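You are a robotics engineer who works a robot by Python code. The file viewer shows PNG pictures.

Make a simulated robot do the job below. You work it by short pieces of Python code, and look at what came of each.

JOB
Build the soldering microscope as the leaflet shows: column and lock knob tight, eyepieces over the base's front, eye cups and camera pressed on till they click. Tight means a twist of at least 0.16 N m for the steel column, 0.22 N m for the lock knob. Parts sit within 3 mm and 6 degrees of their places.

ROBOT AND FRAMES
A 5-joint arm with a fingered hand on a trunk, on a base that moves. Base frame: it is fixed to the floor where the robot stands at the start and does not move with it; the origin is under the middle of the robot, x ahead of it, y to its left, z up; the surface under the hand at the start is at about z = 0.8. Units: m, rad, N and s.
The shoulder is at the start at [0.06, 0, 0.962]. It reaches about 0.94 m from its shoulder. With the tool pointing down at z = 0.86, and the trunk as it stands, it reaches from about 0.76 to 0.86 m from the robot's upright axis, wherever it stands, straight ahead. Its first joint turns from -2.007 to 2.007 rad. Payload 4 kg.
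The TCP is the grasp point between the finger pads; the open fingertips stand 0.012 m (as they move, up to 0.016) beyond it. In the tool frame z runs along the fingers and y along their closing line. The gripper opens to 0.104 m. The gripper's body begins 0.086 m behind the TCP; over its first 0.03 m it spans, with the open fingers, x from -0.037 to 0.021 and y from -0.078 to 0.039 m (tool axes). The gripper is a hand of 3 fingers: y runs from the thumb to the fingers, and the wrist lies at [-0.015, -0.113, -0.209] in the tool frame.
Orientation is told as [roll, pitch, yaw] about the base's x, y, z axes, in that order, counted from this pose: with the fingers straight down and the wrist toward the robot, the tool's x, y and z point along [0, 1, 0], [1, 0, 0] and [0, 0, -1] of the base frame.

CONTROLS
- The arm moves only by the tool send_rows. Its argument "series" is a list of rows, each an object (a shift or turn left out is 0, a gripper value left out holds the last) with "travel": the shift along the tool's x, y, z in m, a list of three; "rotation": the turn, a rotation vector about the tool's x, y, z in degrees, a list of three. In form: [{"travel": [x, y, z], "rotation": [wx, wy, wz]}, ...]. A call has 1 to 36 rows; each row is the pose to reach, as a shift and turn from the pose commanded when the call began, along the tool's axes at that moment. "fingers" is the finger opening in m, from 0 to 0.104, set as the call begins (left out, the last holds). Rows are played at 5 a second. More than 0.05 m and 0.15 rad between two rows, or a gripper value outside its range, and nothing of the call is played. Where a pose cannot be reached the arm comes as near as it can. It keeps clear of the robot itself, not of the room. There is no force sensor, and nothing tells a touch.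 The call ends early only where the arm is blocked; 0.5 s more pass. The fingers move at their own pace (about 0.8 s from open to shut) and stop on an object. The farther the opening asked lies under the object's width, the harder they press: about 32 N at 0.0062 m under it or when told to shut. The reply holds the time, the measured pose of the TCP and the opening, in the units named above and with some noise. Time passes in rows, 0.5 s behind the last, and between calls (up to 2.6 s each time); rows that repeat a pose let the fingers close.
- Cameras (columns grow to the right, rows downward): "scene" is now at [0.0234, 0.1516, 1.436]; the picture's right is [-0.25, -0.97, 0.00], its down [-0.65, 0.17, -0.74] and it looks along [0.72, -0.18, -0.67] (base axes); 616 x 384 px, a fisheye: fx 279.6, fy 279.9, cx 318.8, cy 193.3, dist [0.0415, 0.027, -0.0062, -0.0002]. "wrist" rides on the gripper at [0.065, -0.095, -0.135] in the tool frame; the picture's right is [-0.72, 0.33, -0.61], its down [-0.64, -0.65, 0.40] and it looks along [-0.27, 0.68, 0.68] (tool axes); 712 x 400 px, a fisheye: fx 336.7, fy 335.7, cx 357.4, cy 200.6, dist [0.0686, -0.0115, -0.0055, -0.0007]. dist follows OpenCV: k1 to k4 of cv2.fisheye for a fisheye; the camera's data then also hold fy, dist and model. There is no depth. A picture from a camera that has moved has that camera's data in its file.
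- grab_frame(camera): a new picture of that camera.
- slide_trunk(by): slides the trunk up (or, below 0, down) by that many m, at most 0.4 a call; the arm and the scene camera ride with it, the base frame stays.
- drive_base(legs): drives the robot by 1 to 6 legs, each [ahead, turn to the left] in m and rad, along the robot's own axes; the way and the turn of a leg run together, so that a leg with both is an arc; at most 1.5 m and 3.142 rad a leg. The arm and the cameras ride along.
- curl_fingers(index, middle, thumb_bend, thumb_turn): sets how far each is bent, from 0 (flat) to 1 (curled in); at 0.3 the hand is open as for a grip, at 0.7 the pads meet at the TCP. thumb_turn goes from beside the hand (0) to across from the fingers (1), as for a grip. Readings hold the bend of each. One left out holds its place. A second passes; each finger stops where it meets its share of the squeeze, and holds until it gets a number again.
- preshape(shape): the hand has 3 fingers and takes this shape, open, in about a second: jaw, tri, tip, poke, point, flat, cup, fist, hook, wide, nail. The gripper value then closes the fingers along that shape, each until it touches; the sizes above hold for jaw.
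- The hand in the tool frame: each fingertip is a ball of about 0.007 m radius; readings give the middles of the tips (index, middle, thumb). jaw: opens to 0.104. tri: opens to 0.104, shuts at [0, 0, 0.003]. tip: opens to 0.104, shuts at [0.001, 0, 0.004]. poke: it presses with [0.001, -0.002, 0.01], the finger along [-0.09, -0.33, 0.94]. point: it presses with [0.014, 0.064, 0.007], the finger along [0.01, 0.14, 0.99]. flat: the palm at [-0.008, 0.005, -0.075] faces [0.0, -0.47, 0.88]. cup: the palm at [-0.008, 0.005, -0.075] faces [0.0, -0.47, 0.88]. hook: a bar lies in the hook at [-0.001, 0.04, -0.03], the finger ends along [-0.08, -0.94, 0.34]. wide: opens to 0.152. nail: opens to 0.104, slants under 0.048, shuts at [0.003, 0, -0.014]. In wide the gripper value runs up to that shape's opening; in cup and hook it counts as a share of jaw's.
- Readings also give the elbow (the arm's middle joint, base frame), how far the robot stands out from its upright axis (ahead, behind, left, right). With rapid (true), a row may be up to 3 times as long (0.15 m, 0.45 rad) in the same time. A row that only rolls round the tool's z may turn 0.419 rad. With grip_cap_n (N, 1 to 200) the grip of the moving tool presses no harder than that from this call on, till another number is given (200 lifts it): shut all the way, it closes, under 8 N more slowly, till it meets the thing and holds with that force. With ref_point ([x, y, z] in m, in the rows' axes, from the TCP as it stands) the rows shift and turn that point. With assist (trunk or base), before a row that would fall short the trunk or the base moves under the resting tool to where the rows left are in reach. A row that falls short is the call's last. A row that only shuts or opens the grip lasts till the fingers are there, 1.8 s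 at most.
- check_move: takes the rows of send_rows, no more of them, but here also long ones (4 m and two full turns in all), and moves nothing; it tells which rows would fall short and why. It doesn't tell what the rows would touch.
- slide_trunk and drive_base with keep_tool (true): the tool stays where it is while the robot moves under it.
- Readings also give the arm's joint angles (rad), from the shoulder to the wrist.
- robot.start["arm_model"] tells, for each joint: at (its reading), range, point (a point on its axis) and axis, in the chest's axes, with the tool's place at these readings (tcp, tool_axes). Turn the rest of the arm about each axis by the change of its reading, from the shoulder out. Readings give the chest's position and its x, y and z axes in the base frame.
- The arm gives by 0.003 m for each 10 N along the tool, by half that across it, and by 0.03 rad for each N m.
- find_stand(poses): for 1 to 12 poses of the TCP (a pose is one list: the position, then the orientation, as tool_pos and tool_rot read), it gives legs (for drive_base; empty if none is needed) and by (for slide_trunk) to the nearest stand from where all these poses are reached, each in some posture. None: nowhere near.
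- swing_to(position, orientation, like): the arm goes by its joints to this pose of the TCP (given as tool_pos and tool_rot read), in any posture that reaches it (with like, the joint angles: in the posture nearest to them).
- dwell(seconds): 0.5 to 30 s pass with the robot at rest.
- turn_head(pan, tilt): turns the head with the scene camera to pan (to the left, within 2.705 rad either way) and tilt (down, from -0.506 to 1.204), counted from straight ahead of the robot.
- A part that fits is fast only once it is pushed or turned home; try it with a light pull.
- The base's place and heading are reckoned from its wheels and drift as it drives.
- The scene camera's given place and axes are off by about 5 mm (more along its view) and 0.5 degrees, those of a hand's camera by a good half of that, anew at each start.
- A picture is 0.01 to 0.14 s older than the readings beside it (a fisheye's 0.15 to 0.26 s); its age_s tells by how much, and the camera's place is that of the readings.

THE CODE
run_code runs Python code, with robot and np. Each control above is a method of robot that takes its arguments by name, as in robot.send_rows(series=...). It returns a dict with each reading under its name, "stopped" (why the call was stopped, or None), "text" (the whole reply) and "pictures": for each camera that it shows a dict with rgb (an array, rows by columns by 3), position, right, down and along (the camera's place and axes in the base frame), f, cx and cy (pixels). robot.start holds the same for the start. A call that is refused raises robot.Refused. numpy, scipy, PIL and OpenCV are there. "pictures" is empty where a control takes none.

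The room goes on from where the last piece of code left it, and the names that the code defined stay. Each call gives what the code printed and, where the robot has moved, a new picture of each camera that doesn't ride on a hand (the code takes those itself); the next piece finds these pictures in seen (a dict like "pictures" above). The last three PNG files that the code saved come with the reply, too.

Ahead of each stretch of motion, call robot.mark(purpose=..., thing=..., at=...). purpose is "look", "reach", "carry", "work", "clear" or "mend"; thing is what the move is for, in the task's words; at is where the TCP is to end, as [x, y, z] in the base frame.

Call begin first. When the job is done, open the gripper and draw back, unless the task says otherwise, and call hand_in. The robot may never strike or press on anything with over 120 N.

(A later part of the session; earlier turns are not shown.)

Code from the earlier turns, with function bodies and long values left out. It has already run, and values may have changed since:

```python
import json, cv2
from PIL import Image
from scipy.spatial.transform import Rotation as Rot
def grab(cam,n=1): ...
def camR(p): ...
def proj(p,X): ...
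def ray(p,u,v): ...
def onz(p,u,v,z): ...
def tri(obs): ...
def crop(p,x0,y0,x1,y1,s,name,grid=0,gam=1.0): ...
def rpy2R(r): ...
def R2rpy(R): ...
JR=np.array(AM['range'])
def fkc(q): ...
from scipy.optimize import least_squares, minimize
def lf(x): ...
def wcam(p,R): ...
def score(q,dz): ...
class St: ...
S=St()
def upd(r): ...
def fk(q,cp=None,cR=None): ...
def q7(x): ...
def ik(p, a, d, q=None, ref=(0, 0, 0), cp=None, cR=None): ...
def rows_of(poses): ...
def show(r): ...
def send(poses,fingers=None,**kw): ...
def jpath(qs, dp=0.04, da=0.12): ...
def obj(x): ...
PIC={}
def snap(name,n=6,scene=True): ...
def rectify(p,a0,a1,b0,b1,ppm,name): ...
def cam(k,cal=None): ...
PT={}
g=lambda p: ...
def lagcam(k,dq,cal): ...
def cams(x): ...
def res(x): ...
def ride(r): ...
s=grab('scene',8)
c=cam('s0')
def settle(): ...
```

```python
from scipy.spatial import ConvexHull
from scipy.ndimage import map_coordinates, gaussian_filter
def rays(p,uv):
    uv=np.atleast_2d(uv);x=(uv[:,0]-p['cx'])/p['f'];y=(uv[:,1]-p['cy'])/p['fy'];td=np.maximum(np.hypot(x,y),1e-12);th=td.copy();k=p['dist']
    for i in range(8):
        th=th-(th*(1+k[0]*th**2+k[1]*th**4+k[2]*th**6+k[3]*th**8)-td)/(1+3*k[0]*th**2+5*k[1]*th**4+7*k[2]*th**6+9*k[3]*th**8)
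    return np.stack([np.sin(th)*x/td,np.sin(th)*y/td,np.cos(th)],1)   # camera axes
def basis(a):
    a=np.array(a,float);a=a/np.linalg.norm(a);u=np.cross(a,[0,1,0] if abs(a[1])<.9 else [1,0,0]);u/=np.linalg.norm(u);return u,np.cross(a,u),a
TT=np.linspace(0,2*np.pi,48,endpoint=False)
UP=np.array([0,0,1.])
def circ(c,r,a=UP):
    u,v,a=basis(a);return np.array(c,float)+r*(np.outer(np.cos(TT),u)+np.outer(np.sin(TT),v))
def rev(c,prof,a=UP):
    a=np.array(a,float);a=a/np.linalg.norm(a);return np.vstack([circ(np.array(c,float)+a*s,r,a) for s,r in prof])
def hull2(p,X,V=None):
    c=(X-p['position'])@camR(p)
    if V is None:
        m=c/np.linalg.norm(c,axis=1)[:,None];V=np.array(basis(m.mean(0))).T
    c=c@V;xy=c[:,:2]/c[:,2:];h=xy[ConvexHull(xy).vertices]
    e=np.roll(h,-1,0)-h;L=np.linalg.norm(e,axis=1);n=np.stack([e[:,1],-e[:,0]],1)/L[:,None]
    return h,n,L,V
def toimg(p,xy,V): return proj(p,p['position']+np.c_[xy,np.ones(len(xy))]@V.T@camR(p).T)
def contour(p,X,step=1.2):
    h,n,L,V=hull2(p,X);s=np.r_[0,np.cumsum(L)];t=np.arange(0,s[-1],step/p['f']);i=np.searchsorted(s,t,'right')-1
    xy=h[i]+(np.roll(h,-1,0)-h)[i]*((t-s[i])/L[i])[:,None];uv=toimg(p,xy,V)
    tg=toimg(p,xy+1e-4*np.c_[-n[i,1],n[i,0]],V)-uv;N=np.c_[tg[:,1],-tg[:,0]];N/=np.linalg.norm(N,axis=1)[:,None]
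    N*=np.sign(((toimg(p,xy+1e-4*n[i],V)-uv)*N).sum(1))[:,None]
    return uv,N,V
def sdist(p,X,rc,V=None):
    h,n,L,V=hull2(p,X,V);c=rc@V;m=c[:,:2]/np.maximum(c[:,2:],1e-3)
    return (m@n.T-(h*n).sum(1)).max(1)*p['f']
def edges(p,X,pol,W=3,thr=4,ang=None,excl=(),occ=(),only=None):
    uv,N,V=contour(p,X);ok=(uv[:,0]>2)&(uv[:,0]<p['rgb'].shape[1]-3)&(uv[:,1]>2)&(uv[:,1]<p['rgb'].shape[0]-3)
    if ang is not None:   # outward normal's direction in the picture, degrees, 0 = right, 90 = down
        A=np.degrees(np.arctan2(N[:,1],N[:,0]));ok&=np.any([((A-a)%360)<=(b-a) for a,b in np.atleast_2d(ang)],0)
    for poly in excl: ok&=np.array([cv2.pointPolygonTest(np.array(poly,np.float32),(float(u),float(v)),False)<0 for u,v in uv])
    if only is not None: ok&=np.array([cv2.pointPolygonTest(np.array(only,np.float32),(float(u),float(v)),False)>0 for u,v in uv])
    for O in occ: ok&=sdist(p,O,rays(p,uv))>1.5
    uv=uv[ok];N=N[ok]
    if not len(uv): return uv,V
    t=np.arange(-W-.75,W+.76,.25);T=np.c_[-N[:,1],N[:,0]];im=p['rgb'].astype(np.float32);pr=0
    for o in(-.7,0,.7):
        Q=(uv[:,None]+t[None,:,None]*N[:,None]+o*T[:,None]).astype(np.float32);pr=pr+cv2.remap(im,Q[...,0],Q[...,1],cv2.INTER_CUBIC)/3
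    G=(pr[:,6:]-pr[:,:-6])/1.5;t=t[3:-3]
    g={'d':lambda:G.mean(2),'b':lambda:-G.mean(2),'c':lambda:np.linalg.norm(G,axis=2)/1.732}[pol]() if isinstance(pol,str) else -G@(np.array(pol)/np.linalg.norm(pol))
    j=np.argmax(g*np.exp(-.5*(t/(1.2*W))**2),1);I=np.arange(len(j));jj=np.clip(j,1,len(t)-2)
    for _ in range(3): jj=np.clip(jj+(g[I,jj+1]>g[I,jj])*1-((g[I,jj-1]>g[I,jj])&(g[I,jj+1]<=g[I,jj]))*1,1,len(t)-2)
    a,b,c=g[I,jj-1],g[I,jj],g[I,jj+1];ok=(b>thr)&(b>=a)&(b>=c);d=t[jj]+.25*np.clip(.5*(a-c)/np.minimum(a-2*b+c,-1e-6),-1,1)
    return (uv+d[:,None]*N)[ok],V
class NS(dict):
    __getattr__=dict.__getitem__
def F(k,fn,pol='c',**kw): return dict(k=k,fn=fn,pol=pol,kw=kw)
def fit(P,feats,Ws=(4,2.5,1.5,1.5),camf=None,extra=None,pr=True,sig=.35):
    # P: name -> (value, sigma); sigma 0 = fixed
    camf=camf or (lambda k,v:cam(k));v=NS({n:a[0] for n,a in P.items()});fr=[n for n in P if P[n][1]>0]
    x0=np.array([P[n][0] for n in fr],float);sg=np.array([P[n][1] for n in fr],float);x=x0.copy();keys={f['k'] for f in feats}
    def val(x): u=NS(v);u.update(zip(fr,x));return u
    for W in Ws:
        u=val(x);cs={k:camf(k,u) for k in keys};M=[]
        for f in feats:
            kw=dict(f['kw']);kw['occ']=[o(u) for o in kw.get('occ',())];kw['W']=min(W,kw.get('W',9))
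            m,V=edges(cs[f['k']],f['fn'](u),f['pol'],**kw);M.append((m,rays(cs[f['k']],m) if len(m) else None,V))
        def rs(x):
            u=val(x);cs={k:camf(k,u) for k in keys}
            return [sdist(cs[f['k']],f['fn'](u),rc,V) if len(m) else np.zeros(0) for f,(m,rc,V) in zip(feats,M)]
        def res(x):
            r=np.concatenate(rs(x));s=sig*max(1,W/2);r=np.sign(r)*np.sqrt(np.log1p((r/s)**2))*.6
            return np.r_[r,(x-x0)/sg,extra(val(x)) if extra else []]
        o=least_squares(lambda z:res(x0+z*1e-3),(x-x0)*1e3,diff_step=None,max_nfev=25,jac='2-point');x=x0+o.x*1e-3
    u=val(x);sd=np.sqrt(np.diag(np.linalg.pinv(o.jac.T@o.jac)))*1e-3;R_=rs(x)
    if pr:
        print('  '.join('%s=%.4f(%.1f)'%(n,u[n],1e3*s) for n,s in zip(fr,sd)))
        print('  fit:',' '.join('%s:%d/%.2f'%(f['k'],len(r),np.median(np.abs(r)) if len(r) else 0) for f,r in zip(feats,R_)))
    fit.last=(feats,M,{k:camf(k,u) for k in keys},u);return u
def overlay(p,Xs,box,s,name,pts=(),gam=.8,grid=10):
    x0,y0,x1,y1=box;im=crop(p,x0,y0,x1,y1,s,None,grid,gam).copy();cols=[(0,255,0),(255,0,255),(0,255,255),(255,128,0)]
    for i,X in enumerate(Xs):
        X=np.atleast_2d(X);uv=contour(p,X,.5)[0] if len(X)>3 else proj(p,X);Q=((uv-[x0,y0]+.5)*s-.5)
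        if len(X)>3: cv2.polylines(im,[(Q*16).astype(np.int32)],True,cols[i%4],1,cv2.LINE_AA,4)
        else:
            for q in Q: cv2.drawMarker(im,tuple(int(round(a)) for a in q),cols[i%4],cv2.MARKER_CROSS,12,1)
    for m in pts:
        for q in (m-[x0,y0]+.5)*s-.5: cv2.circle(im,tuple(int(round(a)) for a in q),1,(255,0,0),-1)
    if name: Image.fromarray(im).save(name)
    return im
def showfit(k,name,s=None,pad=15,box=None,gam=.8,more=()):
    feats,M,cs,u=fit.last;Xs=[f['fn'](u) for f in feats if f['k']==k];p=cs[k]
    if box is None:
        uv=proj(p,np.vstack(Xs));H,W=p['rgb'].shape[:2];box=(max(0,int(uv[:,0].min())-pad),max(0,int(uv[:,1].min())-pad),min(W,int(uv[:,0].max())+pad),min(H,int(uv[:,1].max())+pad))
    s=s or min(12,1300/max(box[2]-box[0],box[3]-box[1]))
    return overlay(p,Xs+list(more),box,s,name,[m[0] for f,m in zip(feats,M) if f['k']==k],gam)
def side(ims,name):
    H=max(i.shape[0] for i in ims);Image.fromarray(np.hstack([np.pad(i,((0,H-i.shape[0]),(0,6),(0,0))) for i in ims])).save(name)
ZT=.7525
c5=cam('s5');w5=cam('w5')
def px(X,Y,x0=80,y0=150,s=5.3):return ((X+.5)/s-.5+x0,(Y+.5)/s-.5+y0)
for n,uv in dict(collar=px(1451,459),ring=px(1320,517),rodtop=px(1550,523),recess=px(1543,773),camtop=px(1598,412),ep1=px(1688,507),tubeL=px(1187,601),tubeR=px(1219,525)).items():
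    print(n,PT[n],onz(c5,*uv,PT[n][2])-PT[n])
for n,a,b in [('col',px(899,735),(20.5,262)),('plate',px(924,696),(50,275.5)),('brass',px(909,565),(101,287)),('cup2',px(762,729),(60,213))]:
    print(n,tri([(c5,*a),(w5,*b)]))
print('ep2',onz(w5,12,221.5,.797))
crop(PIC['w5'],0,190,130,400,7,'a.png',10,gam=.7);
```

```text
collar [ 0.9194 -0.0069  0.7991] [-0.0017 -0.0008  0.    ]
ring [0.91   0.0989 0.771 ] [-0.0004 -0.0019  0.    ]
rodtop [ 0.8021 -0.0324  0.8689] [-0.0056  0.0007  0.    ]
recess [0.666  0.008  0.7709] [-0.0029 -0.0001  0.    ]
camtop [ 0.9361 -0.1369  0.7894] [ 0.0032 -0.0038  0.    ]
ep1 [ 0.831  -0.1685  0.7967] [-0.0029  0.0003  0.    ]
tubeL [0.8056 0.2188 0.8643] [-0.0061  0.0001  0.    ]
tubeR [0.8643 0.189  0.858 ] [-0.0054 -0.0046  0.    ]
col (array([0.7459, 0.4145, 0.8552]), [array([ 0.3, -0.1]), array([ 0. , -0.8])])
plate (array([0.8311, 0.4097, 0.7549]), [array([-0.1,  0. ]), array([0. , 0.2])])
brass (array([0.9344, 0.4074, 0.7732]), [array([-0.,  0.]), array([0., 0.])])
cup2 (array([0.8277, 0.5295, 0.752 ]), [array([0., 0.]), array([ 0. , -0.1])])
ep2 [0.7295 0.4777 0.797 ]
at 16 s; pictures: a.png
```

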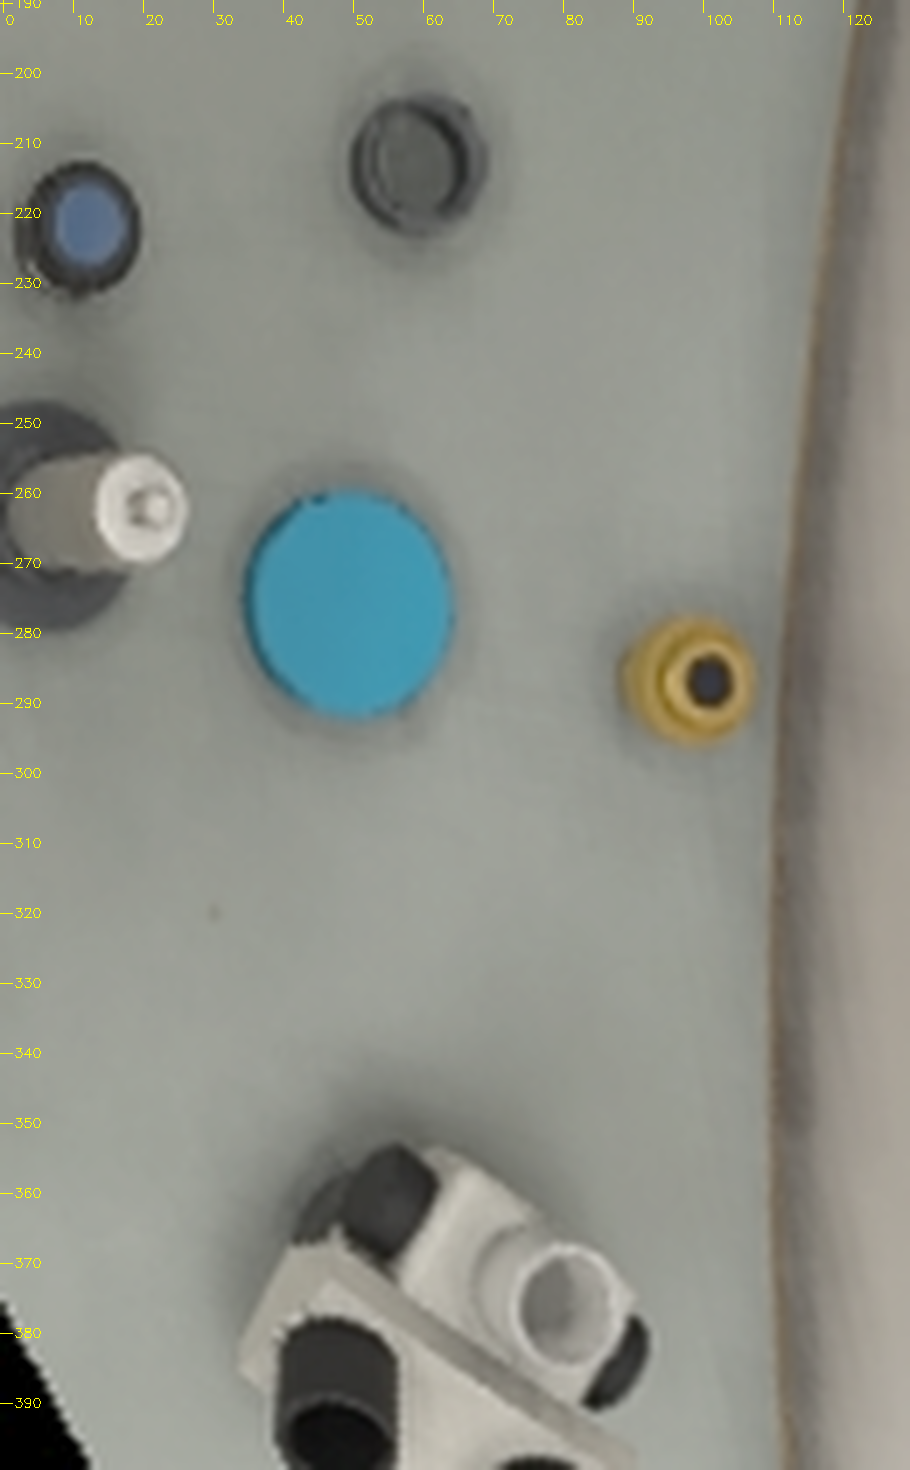

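```python
AV=np.array([0,.6019,.7986]);AH=np.array([0,.7986,-.6019]);DN=-UP
def ikv(p,q7_,ref=(0,0,0),q=None,cp=None):
    # roll axis straight down, roll joint given
    q=(S.q if q is None else q).copy();ref=np.array(ref,float)
    def mk(x): return np.array([x[0],x[1],0,x[2],0,np.pi-x[1]-x[2],q7_])
    f=least_squares(lambda x:(lambda P,R:P+R@ref-p)(*fk(mk(x),cp)),np.clip(q[[0,1,3]],JR[[0,1,3],0]+.01,JR[[0,1,3],1]-.01),bounds=(JR[[0,1,3],0],JR[[0,1,3],1]))
    if np.abs(f.fun).max()>3e-4 or abs(mk(f.x)[5])>2: print('ikv short',f.fun,mk(f.x))
    return mk(f.x)
LFq=dict(BL=np.array([.481,.611,.7525]),BR=np.array([.511,.187,.7525]),TL=np.array([.633,.621,1.02]),TR=np.array([.660,.197,1.02]))
LFP=np.array([LFq['BL']*(1-a)*(1-b)+LFq['BR']*a*(1-b)+LFq['TL']*(1-a)*b+LFq['TR']*a*b for a in np.linspace(0,1,44) for b in np.linspace(0,1,32)])
def body(q,cp=None):
    cp=S.cp if cp is None else cp;p,R,pts=fkc(q);pts=[cp+S.cR@x for x in pts];p=cp+S.cR@p;R=S.cR@R;B=[]
    for s in np.linspace(0,1,10): B.append(('fore',pts[2]*(1-s)+pts[3]*s,.06-.012*s))
    for s in np.linspace(0,1,6): B.append(('upper',pts[1]*(1-s)+pts[2]*s,.07))
    B+=[('wrist',pts[4],.045),('cam',p+R@[.065,-.095,-.135],.028),('cam',p+R@[.035,-.09,-.15],.02)]
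    B+=[('palm',p+R@np.array(x),.032) for x in[(-.008,-.045,-.115),(-.008,.008,-.1),(-.008,-.02,-.1),(0,-.04,-.075)]]
    return B
def clear(q,cp=None):
    B=body(q,cp);d=[(np.linalg.norm(LFP-c,axis=1).min()-r,n) for n,c,r in B];w=[((1.0-.066*(c[1]+.22))-c[0]-r,n) for n,c,r in B]
    return 'leaflet %.3f %s | wall %.3f %s'%(*min(d),*min(w))
COL=np.array([.742,.414,.87])
for r in np.radians([-170,-135,-90,-45,0,45,90,135,170]):
    q=ikv(COL-[0,0,.005],r,ref=[0,-.02,0]);print(round(np.degrees(r)),q,clear(q))
for r in np.radians([-170,-135,-90,-45,0,45,90,135,170]):
    q=ikv(np.array([.7295,.4777,.785]),r,ref=[0,-.02,0]);print('ep',round(np.degrees(r)),q,clear(q))
```

```text
-170 [-0.5973  0.873   0.      1.8579  0.      0.4107 -2.9671] leaflet -0.002 wrist | wall 0.184 cam
-135 [-0.6429  0.9041  0.      1.7782  0.      0.4593 -2.3562] leaflet 0.003 wrist | wall 0.213 palm
-90 [-0.6516  0.9721  0.      1.6121  0.      0.5573 -1.5708] leaflet 0.002 cam | wall 0.185 fore
-45 [-0.6011  1.0384  0.      1.4581  0.      0.6451 -0.7854] leaflet 0.009 cam | wall 0.141 fore
0 [-0.5211  1.0487  0.      1.4347  0.      0.6582  0.    ] leaflet 0.057 cam | wall 0.107 palm
45 [-0.4584  0.9928  0.      1.5635  0.      0.5853  0.7854] leaflet 0.093 wrist | wall 0.110 palm
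90 [-0.4497  0.9204  0.      1.7376  0.      0.4836  1.5708] leaflet 0.057 wrist | wall 0.120 cam
135 [-0.5002  0.8743  0.      1.8544  0.      0.4128  2.3562] leaflet 0.020 wrist | wall 0.134 cam
170 [-0.5622  0.8663  0.      1.8756  0.      0.3997  2.9671] leaflet 0.002 wrist | wall 0.164 cam
ep -170 [-0.7082  1.1174  0.      1.6467  0.      0.3775 -2.9671] leaflet -0.018 fore | wall 0.185 cam
ep -135 [-0.7516  1.1475  0.      1.5608  0.      0.4333 -2.3562] leaflet -0.018 fore | wall 0.222 palm
ep -90 [-0.7598  1.2171  0.      1.3771  0.      0.5474 -1.5708] leaflet 0.002 fore | wall 0.198 fore
ep -45 [-0.7118  1.2898  0.      1.1992  0.      0.6526 -0.7854] leaflet 0.029 fore | wall 0.155 fore
ep 0 [-0.6359  1.3016  0.      1.1714  0.      0.6686  0.    ] leaflet 0.049 fore | wall 0.119 palm
ep 45 [-0.5764  1.2391  0.      1.3219  0.      0.5805  0.7854] leaflet 0.052 fore | wall 0.115 palm
ep 90 [-0.5681  1.1637  0.      1.5165  0.      0.4614  1.5708] leaflet 0.033 fore | wall 0.129 cam
ep 135 [-0.6161  1.1187  0.      1.643   0.      0.3799  2.3562] leaflet 0.002 fore | wall 0.138 cam
ep 170 [-0.6749  1.111   0.      1.6657  0.      0.3649  2.9671] leaflet -0.014 fore | wall 0.165 cam
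at 16 s; pictures: none, as the robot has not moved
```

```python
qA=ikv(np.array([.745,.414,1.07]),np.radians(50),ref=[0,-.02,0]);print(qA,clear(qA))
P=jpath([S.q,qA]);print(len(P),[clear(S.q+(qA-S.q)*s) for s in(0,.25,.5,.75,1)])
robot.mark(purpose='reach',thing='steel column',at=[.745,.414,.868])
send(P)
def curl(**kw):
    r=robot.curl_fingers(**kw);upd(r);T=np.array(r['fingertips']);print('t',r['t'],r['stopped'],'bend',r['bend'],'open',r['opening'],'tips',T.tolist(),'h',T@AH,'v',T@AV);return r
curl(index=.82,middle=.92,thumb_bend=.4)
w=snap('6',10);crop(PIC['s6'],170,150,330,330,7,'a.png',10,gam=.7);
```

```text
[-0.4517  0.5912  0.      1.6033  0.      0.9471  0.8727] leaflet 0.142 palm | wall 0.111 palm
17 ['leaflet 0.329 upper | wall 0.195 palm', 'leaflet 0.324 palm | wall 0.151 palm', 'leaflet 0.260 palm | wall 0.121 palm', 'leaflet 0.199 palm | wall 0.107 palm', 'leaflet 0.142 palm | wall 0.111 palm']
t 19.8 stop None pos [0.7601, 0.4071, 1.0603] rpy [-0.005, 0.65, -0.412] open 0.1036 bend [0.3, 0.3, 0.3, 0.97] q [-0.457, 0.588, 0.0, 1.602, 0.0, 0.955, 0.878] chest [0.2527, 0.1413, 1.2091] xyh [0.2531, 0.1411, 0.014]
  err mm [ 0.4 -0.6  2.3] deg [-0.11  0.3  -0.11]
t 21.0 None bend [0.72, 0.75, 0.42, 0.98] open 0.0336 tips [[0.0062, 0.0013, 0.0019], [-0.0109, 0.0016, -0.0092], [0.0019, -0.0468, 0.0025]] h [-0.0001  0.0068 -0.0389] v [ 0.0023 -0.0064 -0.0262]
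at 21 s; pictures: scene, w.png, a.png
```

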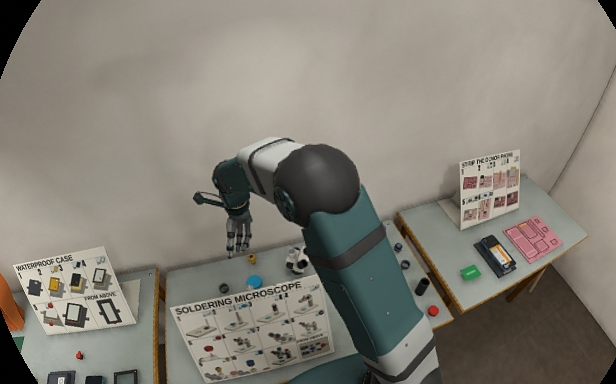

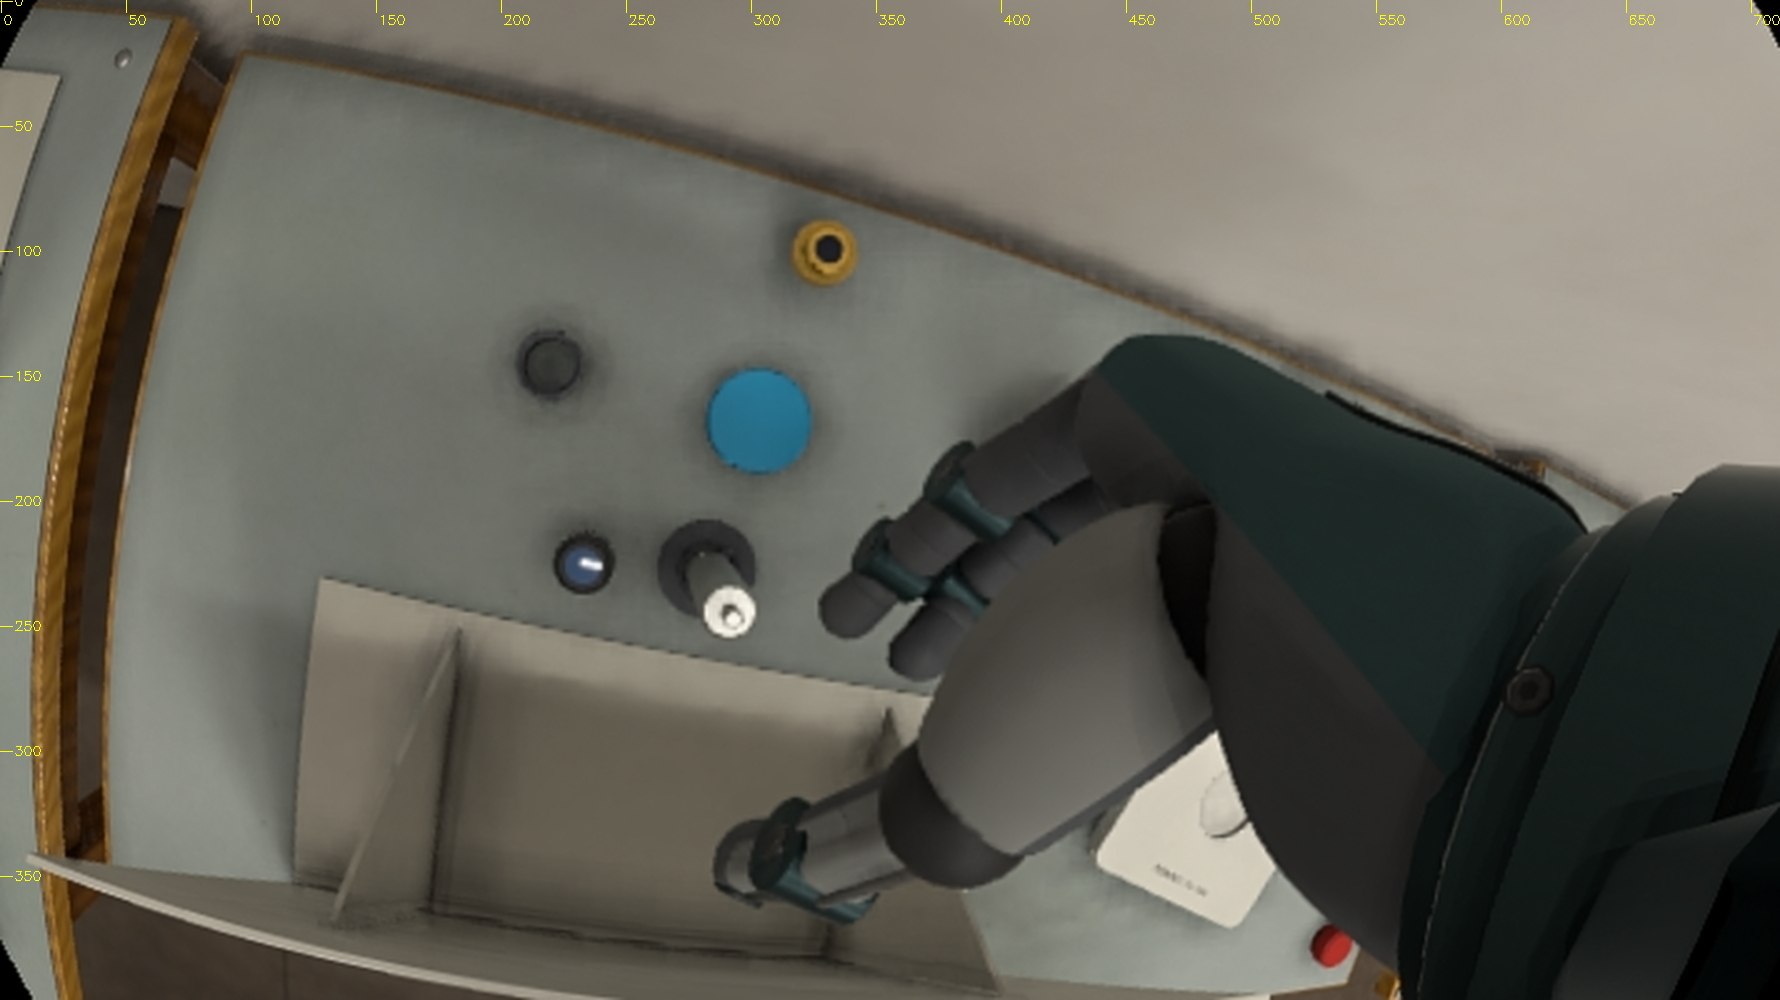

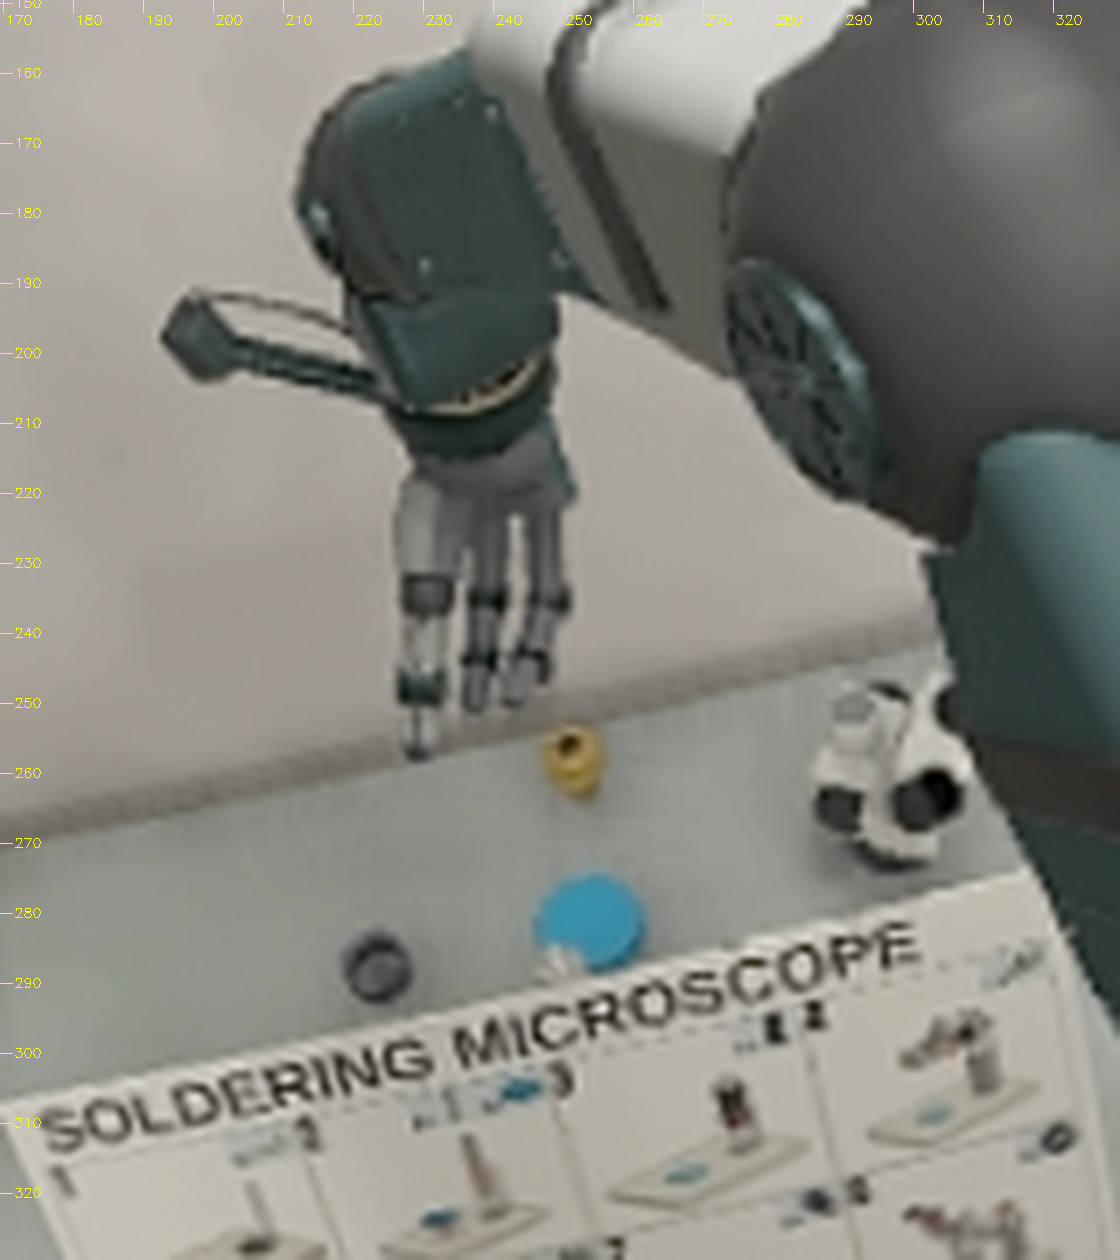

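```python
def tipsinfo():
    r=S.r;T=np.array(r['fingertips']);print('t',r['t'],'bend',r['bend'],'open',r['opening'],'tips',T.tolist(),'h',T@AH,'v',T@AV)
settle();tipsinfo()
w=snap('6',10);crop(PIC['s6'],200,200,270,270,12,'a.png',10,gam=.7);
```

```text
t 21.5 bend [0.77, 0.86, 0.45, 0.98] open 0.0259 tips [[0.0055, -0.0081, -0.0074], [-0.0096, -0.0153, -0.0281], [0.0019, -0.0468, 0.0025]] h [-0.002   0.0047 -0.0389] v [-0.0108 -0.0316 -0.0262]
at 21 s; pictures: scene, w.png, a.png
```

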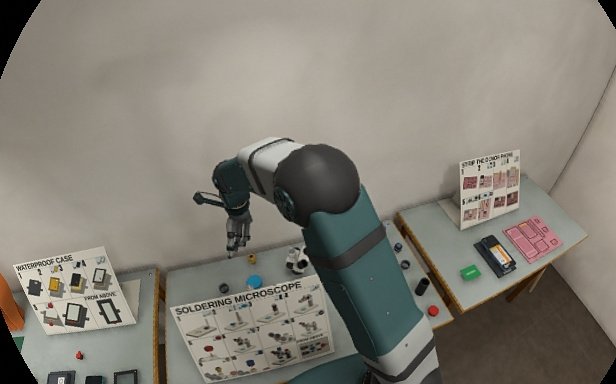

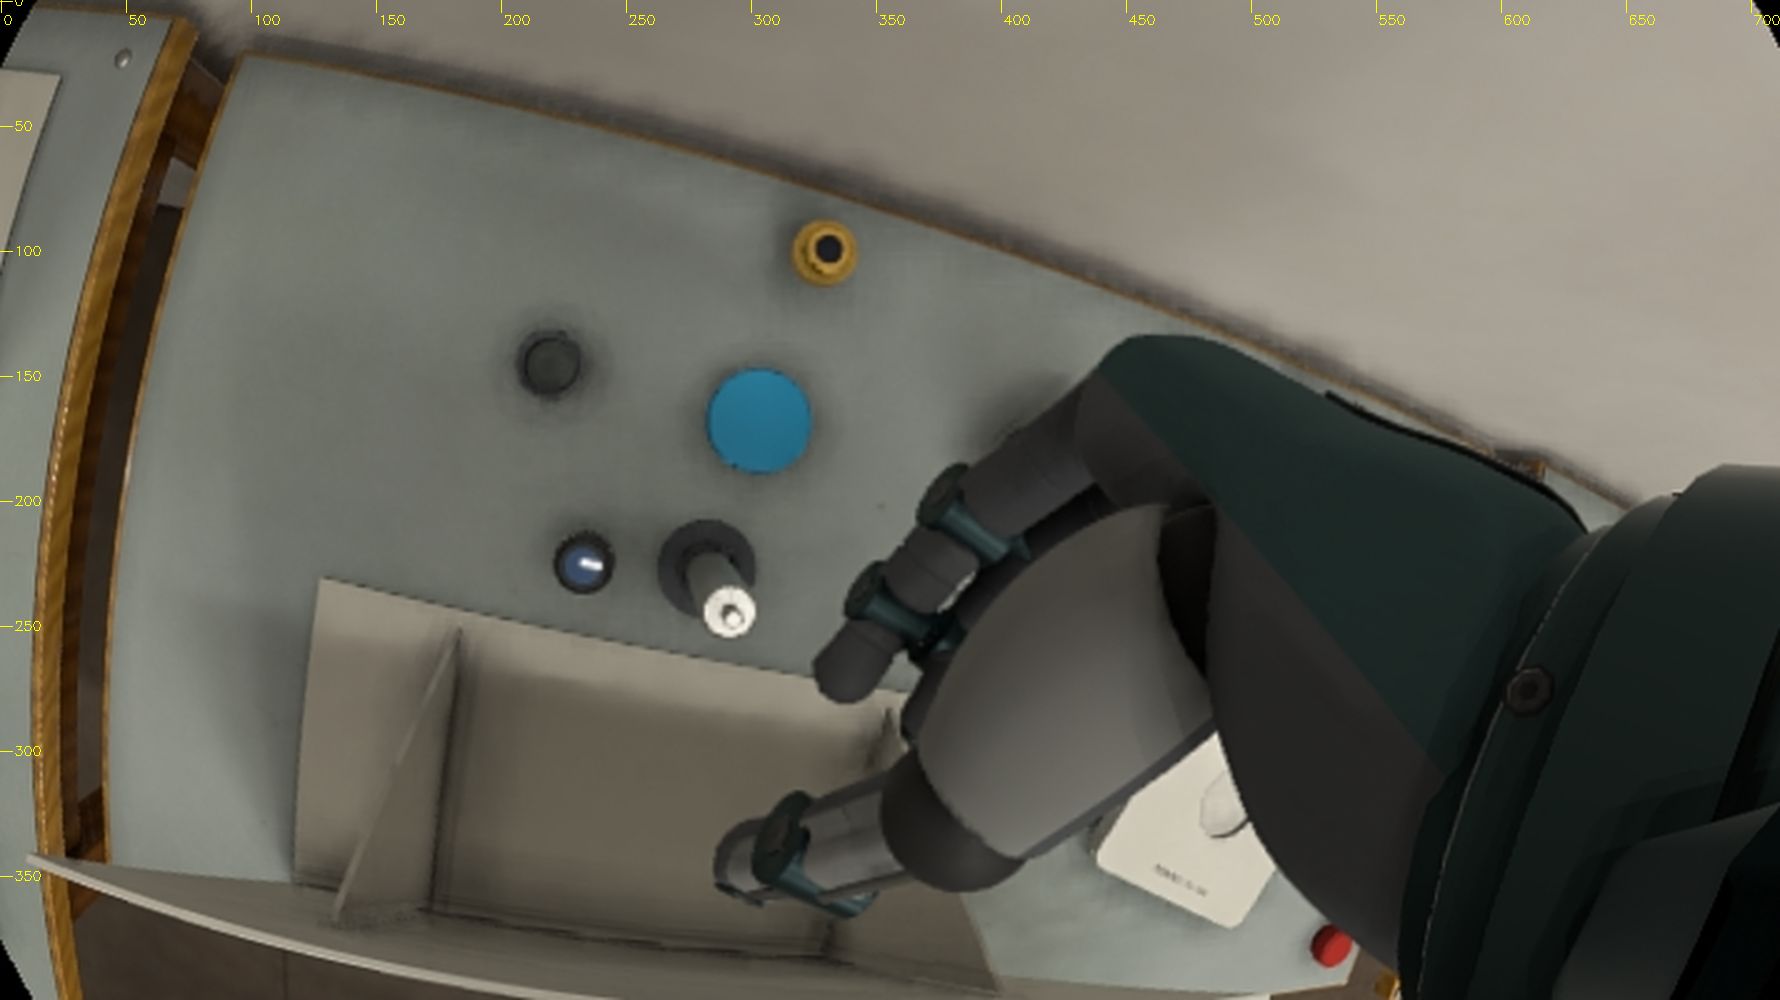

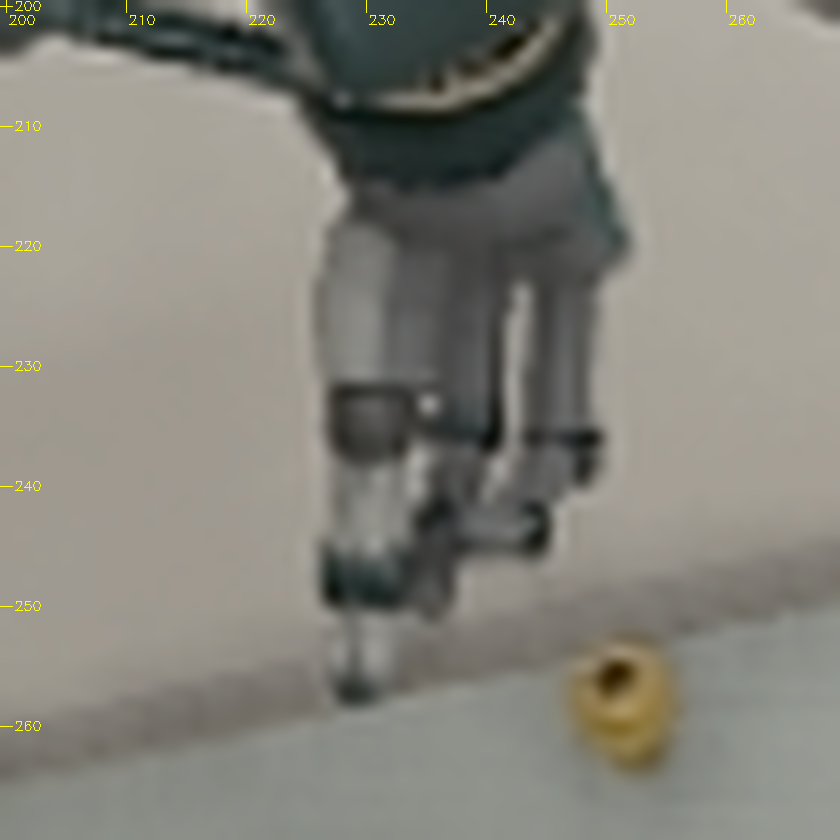

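```python
# mean camera-in-tool, to read the tool's pose from the camera's data
ks=[k for k in PIC if k[0]=='w']
WCp=np.mean([PIC[k]['tR'].T@(PIC[k]['position']-PIC[k]['tp']) for k in ks],0);WCR=Rot.from_matrix([PIC[k]['tR'].T@camR(PIC[k]) for k in ks]).mean().as_matrix();print(WCp,WCR)
def toolof(p):
    R=camR(p)@WCR.T;return p['position']-R@WCp,R
TC=wcam(np.zeros(3),np.eye(3))
def onx(u,v,x):
    d=ray(TC,u,v);X=TC['position']+d*(x-TC['position'][0])/d[0];return X,round(X@AH,4),round(X@AV,4)
for n,a in dict(tip=(338,269,.0055),DIP=(354,243,.006),PIP=(386,209,.006),DIPcap=(345,235,.014),PIPcap=(378,196,.015),tIP=(324,346,.002),tIPcap=(310,336,.012),tMCP=(378,326,.002),ttip=(298,346,.002),
  tip03=(367,194,.006),DIP03=(377,191,.006),PIP03=(402,181,.006)).items():print(n,onx(*a))
print(proj(TC,S.r['fingertips']))
P=dict(x=(.742,.02),y=(.414,.02),z=(.872,.02),r=(.012,.005),px=(.831,.02),py=(.41,.02),pz=(.762,.02),pr=(.029,.005),hz=(.775,.02),hr=(.026,.01),zt=(ZT,.004))
X=tri([(cam('w5'),19.8,262.2),(cam('w6'),291.8,244.3)]);print(X);P.update(x=(X[0][0],.02),y=(X[0][1],.02),z=(X[0][2],.02))
ft=[F(k,lambda u:circ([u.x,u.y,u.z],u.r),'b') for k in('w5','w6')]+[F(k,lambda u:rev([u.px,u.py,0],[(u.zt,u.pr),(u.pz,u.pr)]),[-1,0,1]) for k in('w5','w6')]
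u=fit(P,ft);side([showfit('w5',None,7),showfit('w6',None,7)],'a.png')
crop(PIC['w6'],200,80,350,270,7,'b.png',10,gam=.6);
```

```text
[ 0.0648 -0.0954 -0.1347] [[-0.7201 -0.6396 -0.269 ]
 [ 0.3251 -0.6534  0.6836]
 [-0.6131  0.4048  0.6784]]
tip (array([ 0.0055, -0.0078, -0.0029]), np.float64(-0.0045), np.float64(-0.007))
DIP (array([ 0.006 ,  0.0071, -0.0085]), np.float64(0.0107), np.float64(-0.0025))
PIP (array([ 0.006 ,  0.0226, -0.0266]), np.float64(0.0341), np.float64(-0.0077))
DIPcap (array([ 0.014 ,  0.0043, -0.0123]), np.float64(0.0108), np.float64(-0.0072))
PIPcap (array([ 0.015 ,  0.0212, -0.0307]), np.float64(0.0354), np.float64(-0.0118))
tIP (array([ 0.002 , -0.0501, -0.0148]), np.float64(-0.0311), np.float64(-0.042))
tIPcap (array([ 0.012 , -0.0518, -0.0201]), np.float64(-0.0292), np.float64(-0.0472))
tMCP (array([ 0.002 , -0.0452, -0.0459]), np.float64(-0.0085), np.float64(-0.0638))
ttip (array([ 0.002 , -0.0482,  0.0089]), np.float64(-0.0439), np.float64(-0.0219))
tip03 (array([0.006 , 0.0544, 0.0039]), np.float64(0.0411), np.float64(0.0359))
DIP03 (array([ 0.006 ,  0.0495, -0.0079]), np.float64(0.0443), np.float64(0.0235))
PIP03 (array([ 0.006 ,  0.0421, -0.0318]), np.float64(0.0527), np.float64(-0.0))
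[[343.0892 267.062 ]
 [389.4112 286.5248]
 [306.2144 342.5369]]
(array([0.7353, 0.4112, 0.8953]), [array([-0.3, -1. ]), array([ 1.4, -0.4])])
x=0.7343(0.2)  y=0.4128(0.2)  z=0.8952(1.3)  r=0.0101(0.1)  px=0.8303(0.9)  py=0.4093(0.2)  pz=0.7567(3.5)  pr=0.0291(0.4)  hz=0.7750(20.0)  hr=0.0260(10.0)  zt=0.7541(2.8)
  fit: w5:13/0.71 w6:52/0.10 w5:70/0.10 w6:13/0.53
at 21 s; pictures: a.png, b.png
```

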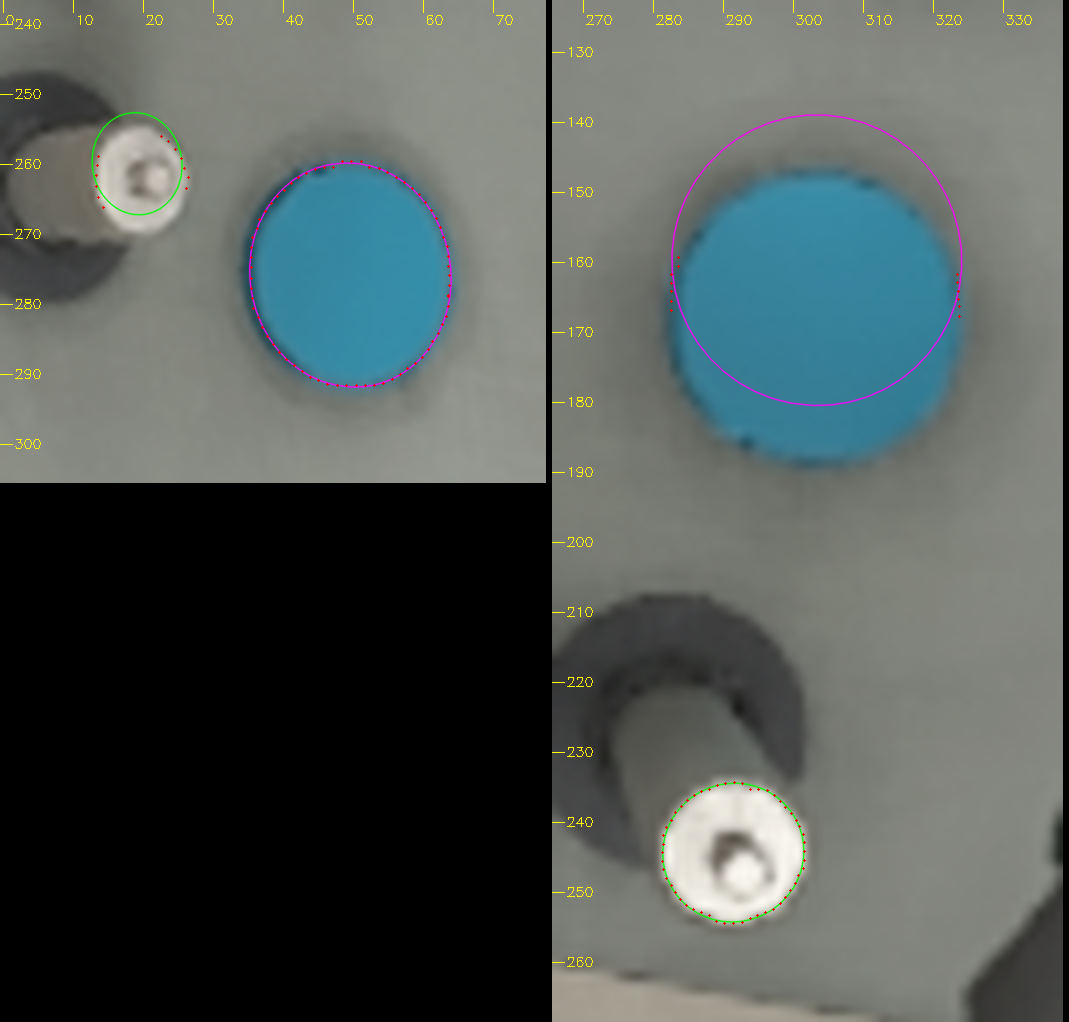

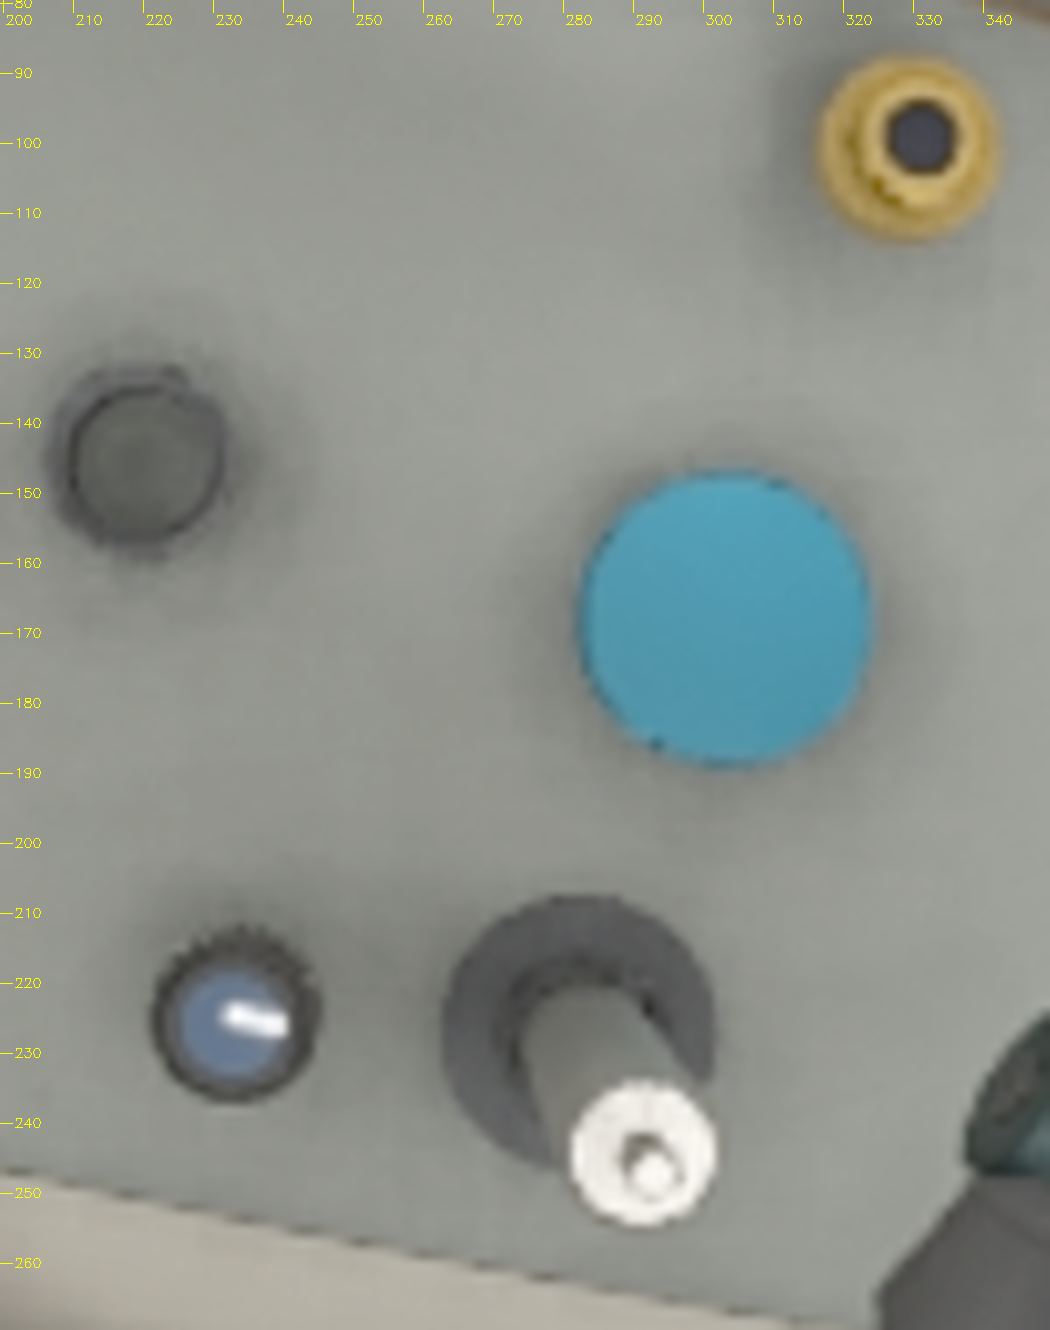

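```python
def patches(lst,name,h=9,s=12):
    ims=[]
    for k,u,v in lst:
        p=PIC[k];u=int(round(u));v=int(round(v));im=np.pad(p['rgb'],((h,h),(h,h),(0,0)))[v:v+2*h+1,u:u+2*h+1].astype(float)
        im=((im-im.min())/(im.max()-im.min())*255).astype(np.uint8);im=cv2.resize(im,None,fx=s,fy=s,interpolation=cv2.INTER_CUBIC)
        c=int((h+.5)*s)
        for d in range(-h,h+1):
            cv2.line(im,(c+d*s,0),(c+d*s,10 if d==0 else 4),(255,255,0),1);cv2.line(im,(0,c+d*s),(10 if d==0 else 4,c+d*s),(255,255,0),1)
        cv2.drawMarker(im,(c,c),(255,0,0),cv2.MARKER_CROSS,9,1);cv2.putText(im,'%s %d,%d'%(k,u,v),(4,im.shape[0]-5),0,.5,(0,255,0),1);ims.append(np.pad(im,((0,4),(0,4),(0,0))))
    while len(ims)%7: ims.append(ims[0]*0)
    Image.fromarray(np.vstack([np.hstack(ims[i:i+7]) for i in range(0,len(ims),7)])).save(name)
patches([('w5',30,320),('w5',140,98),('w5',24,65),('w5',134,127),('w5',80,376),('w6',352,202),('w6',49,23),('w6',11,342),('w6',97,22),('w6',533,378),('w2',208,59),('w2',236,121),
('s5',251,256),('s5',254,281),('s5',223,287),('s5',150,274),('s5',170,307),('s5',319,273),('s5',353,236),('s5',329,248),('s5',371,295),('s5',381,227),('s5',398,245),('s5',291,251),('s5',434,311),('s5',425,281),
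('s4',213,216),('s4',303,200),('s4',281,210),('s4',313,249),('s4',338,192),('s4',343,207),('s4',370,263),('s4',362,236),('s4',257,217),('s4',136,244),('s4',128,233),('s4',330,194)],'a.png')
```

```text
at 21 s; pictures: a.png
```

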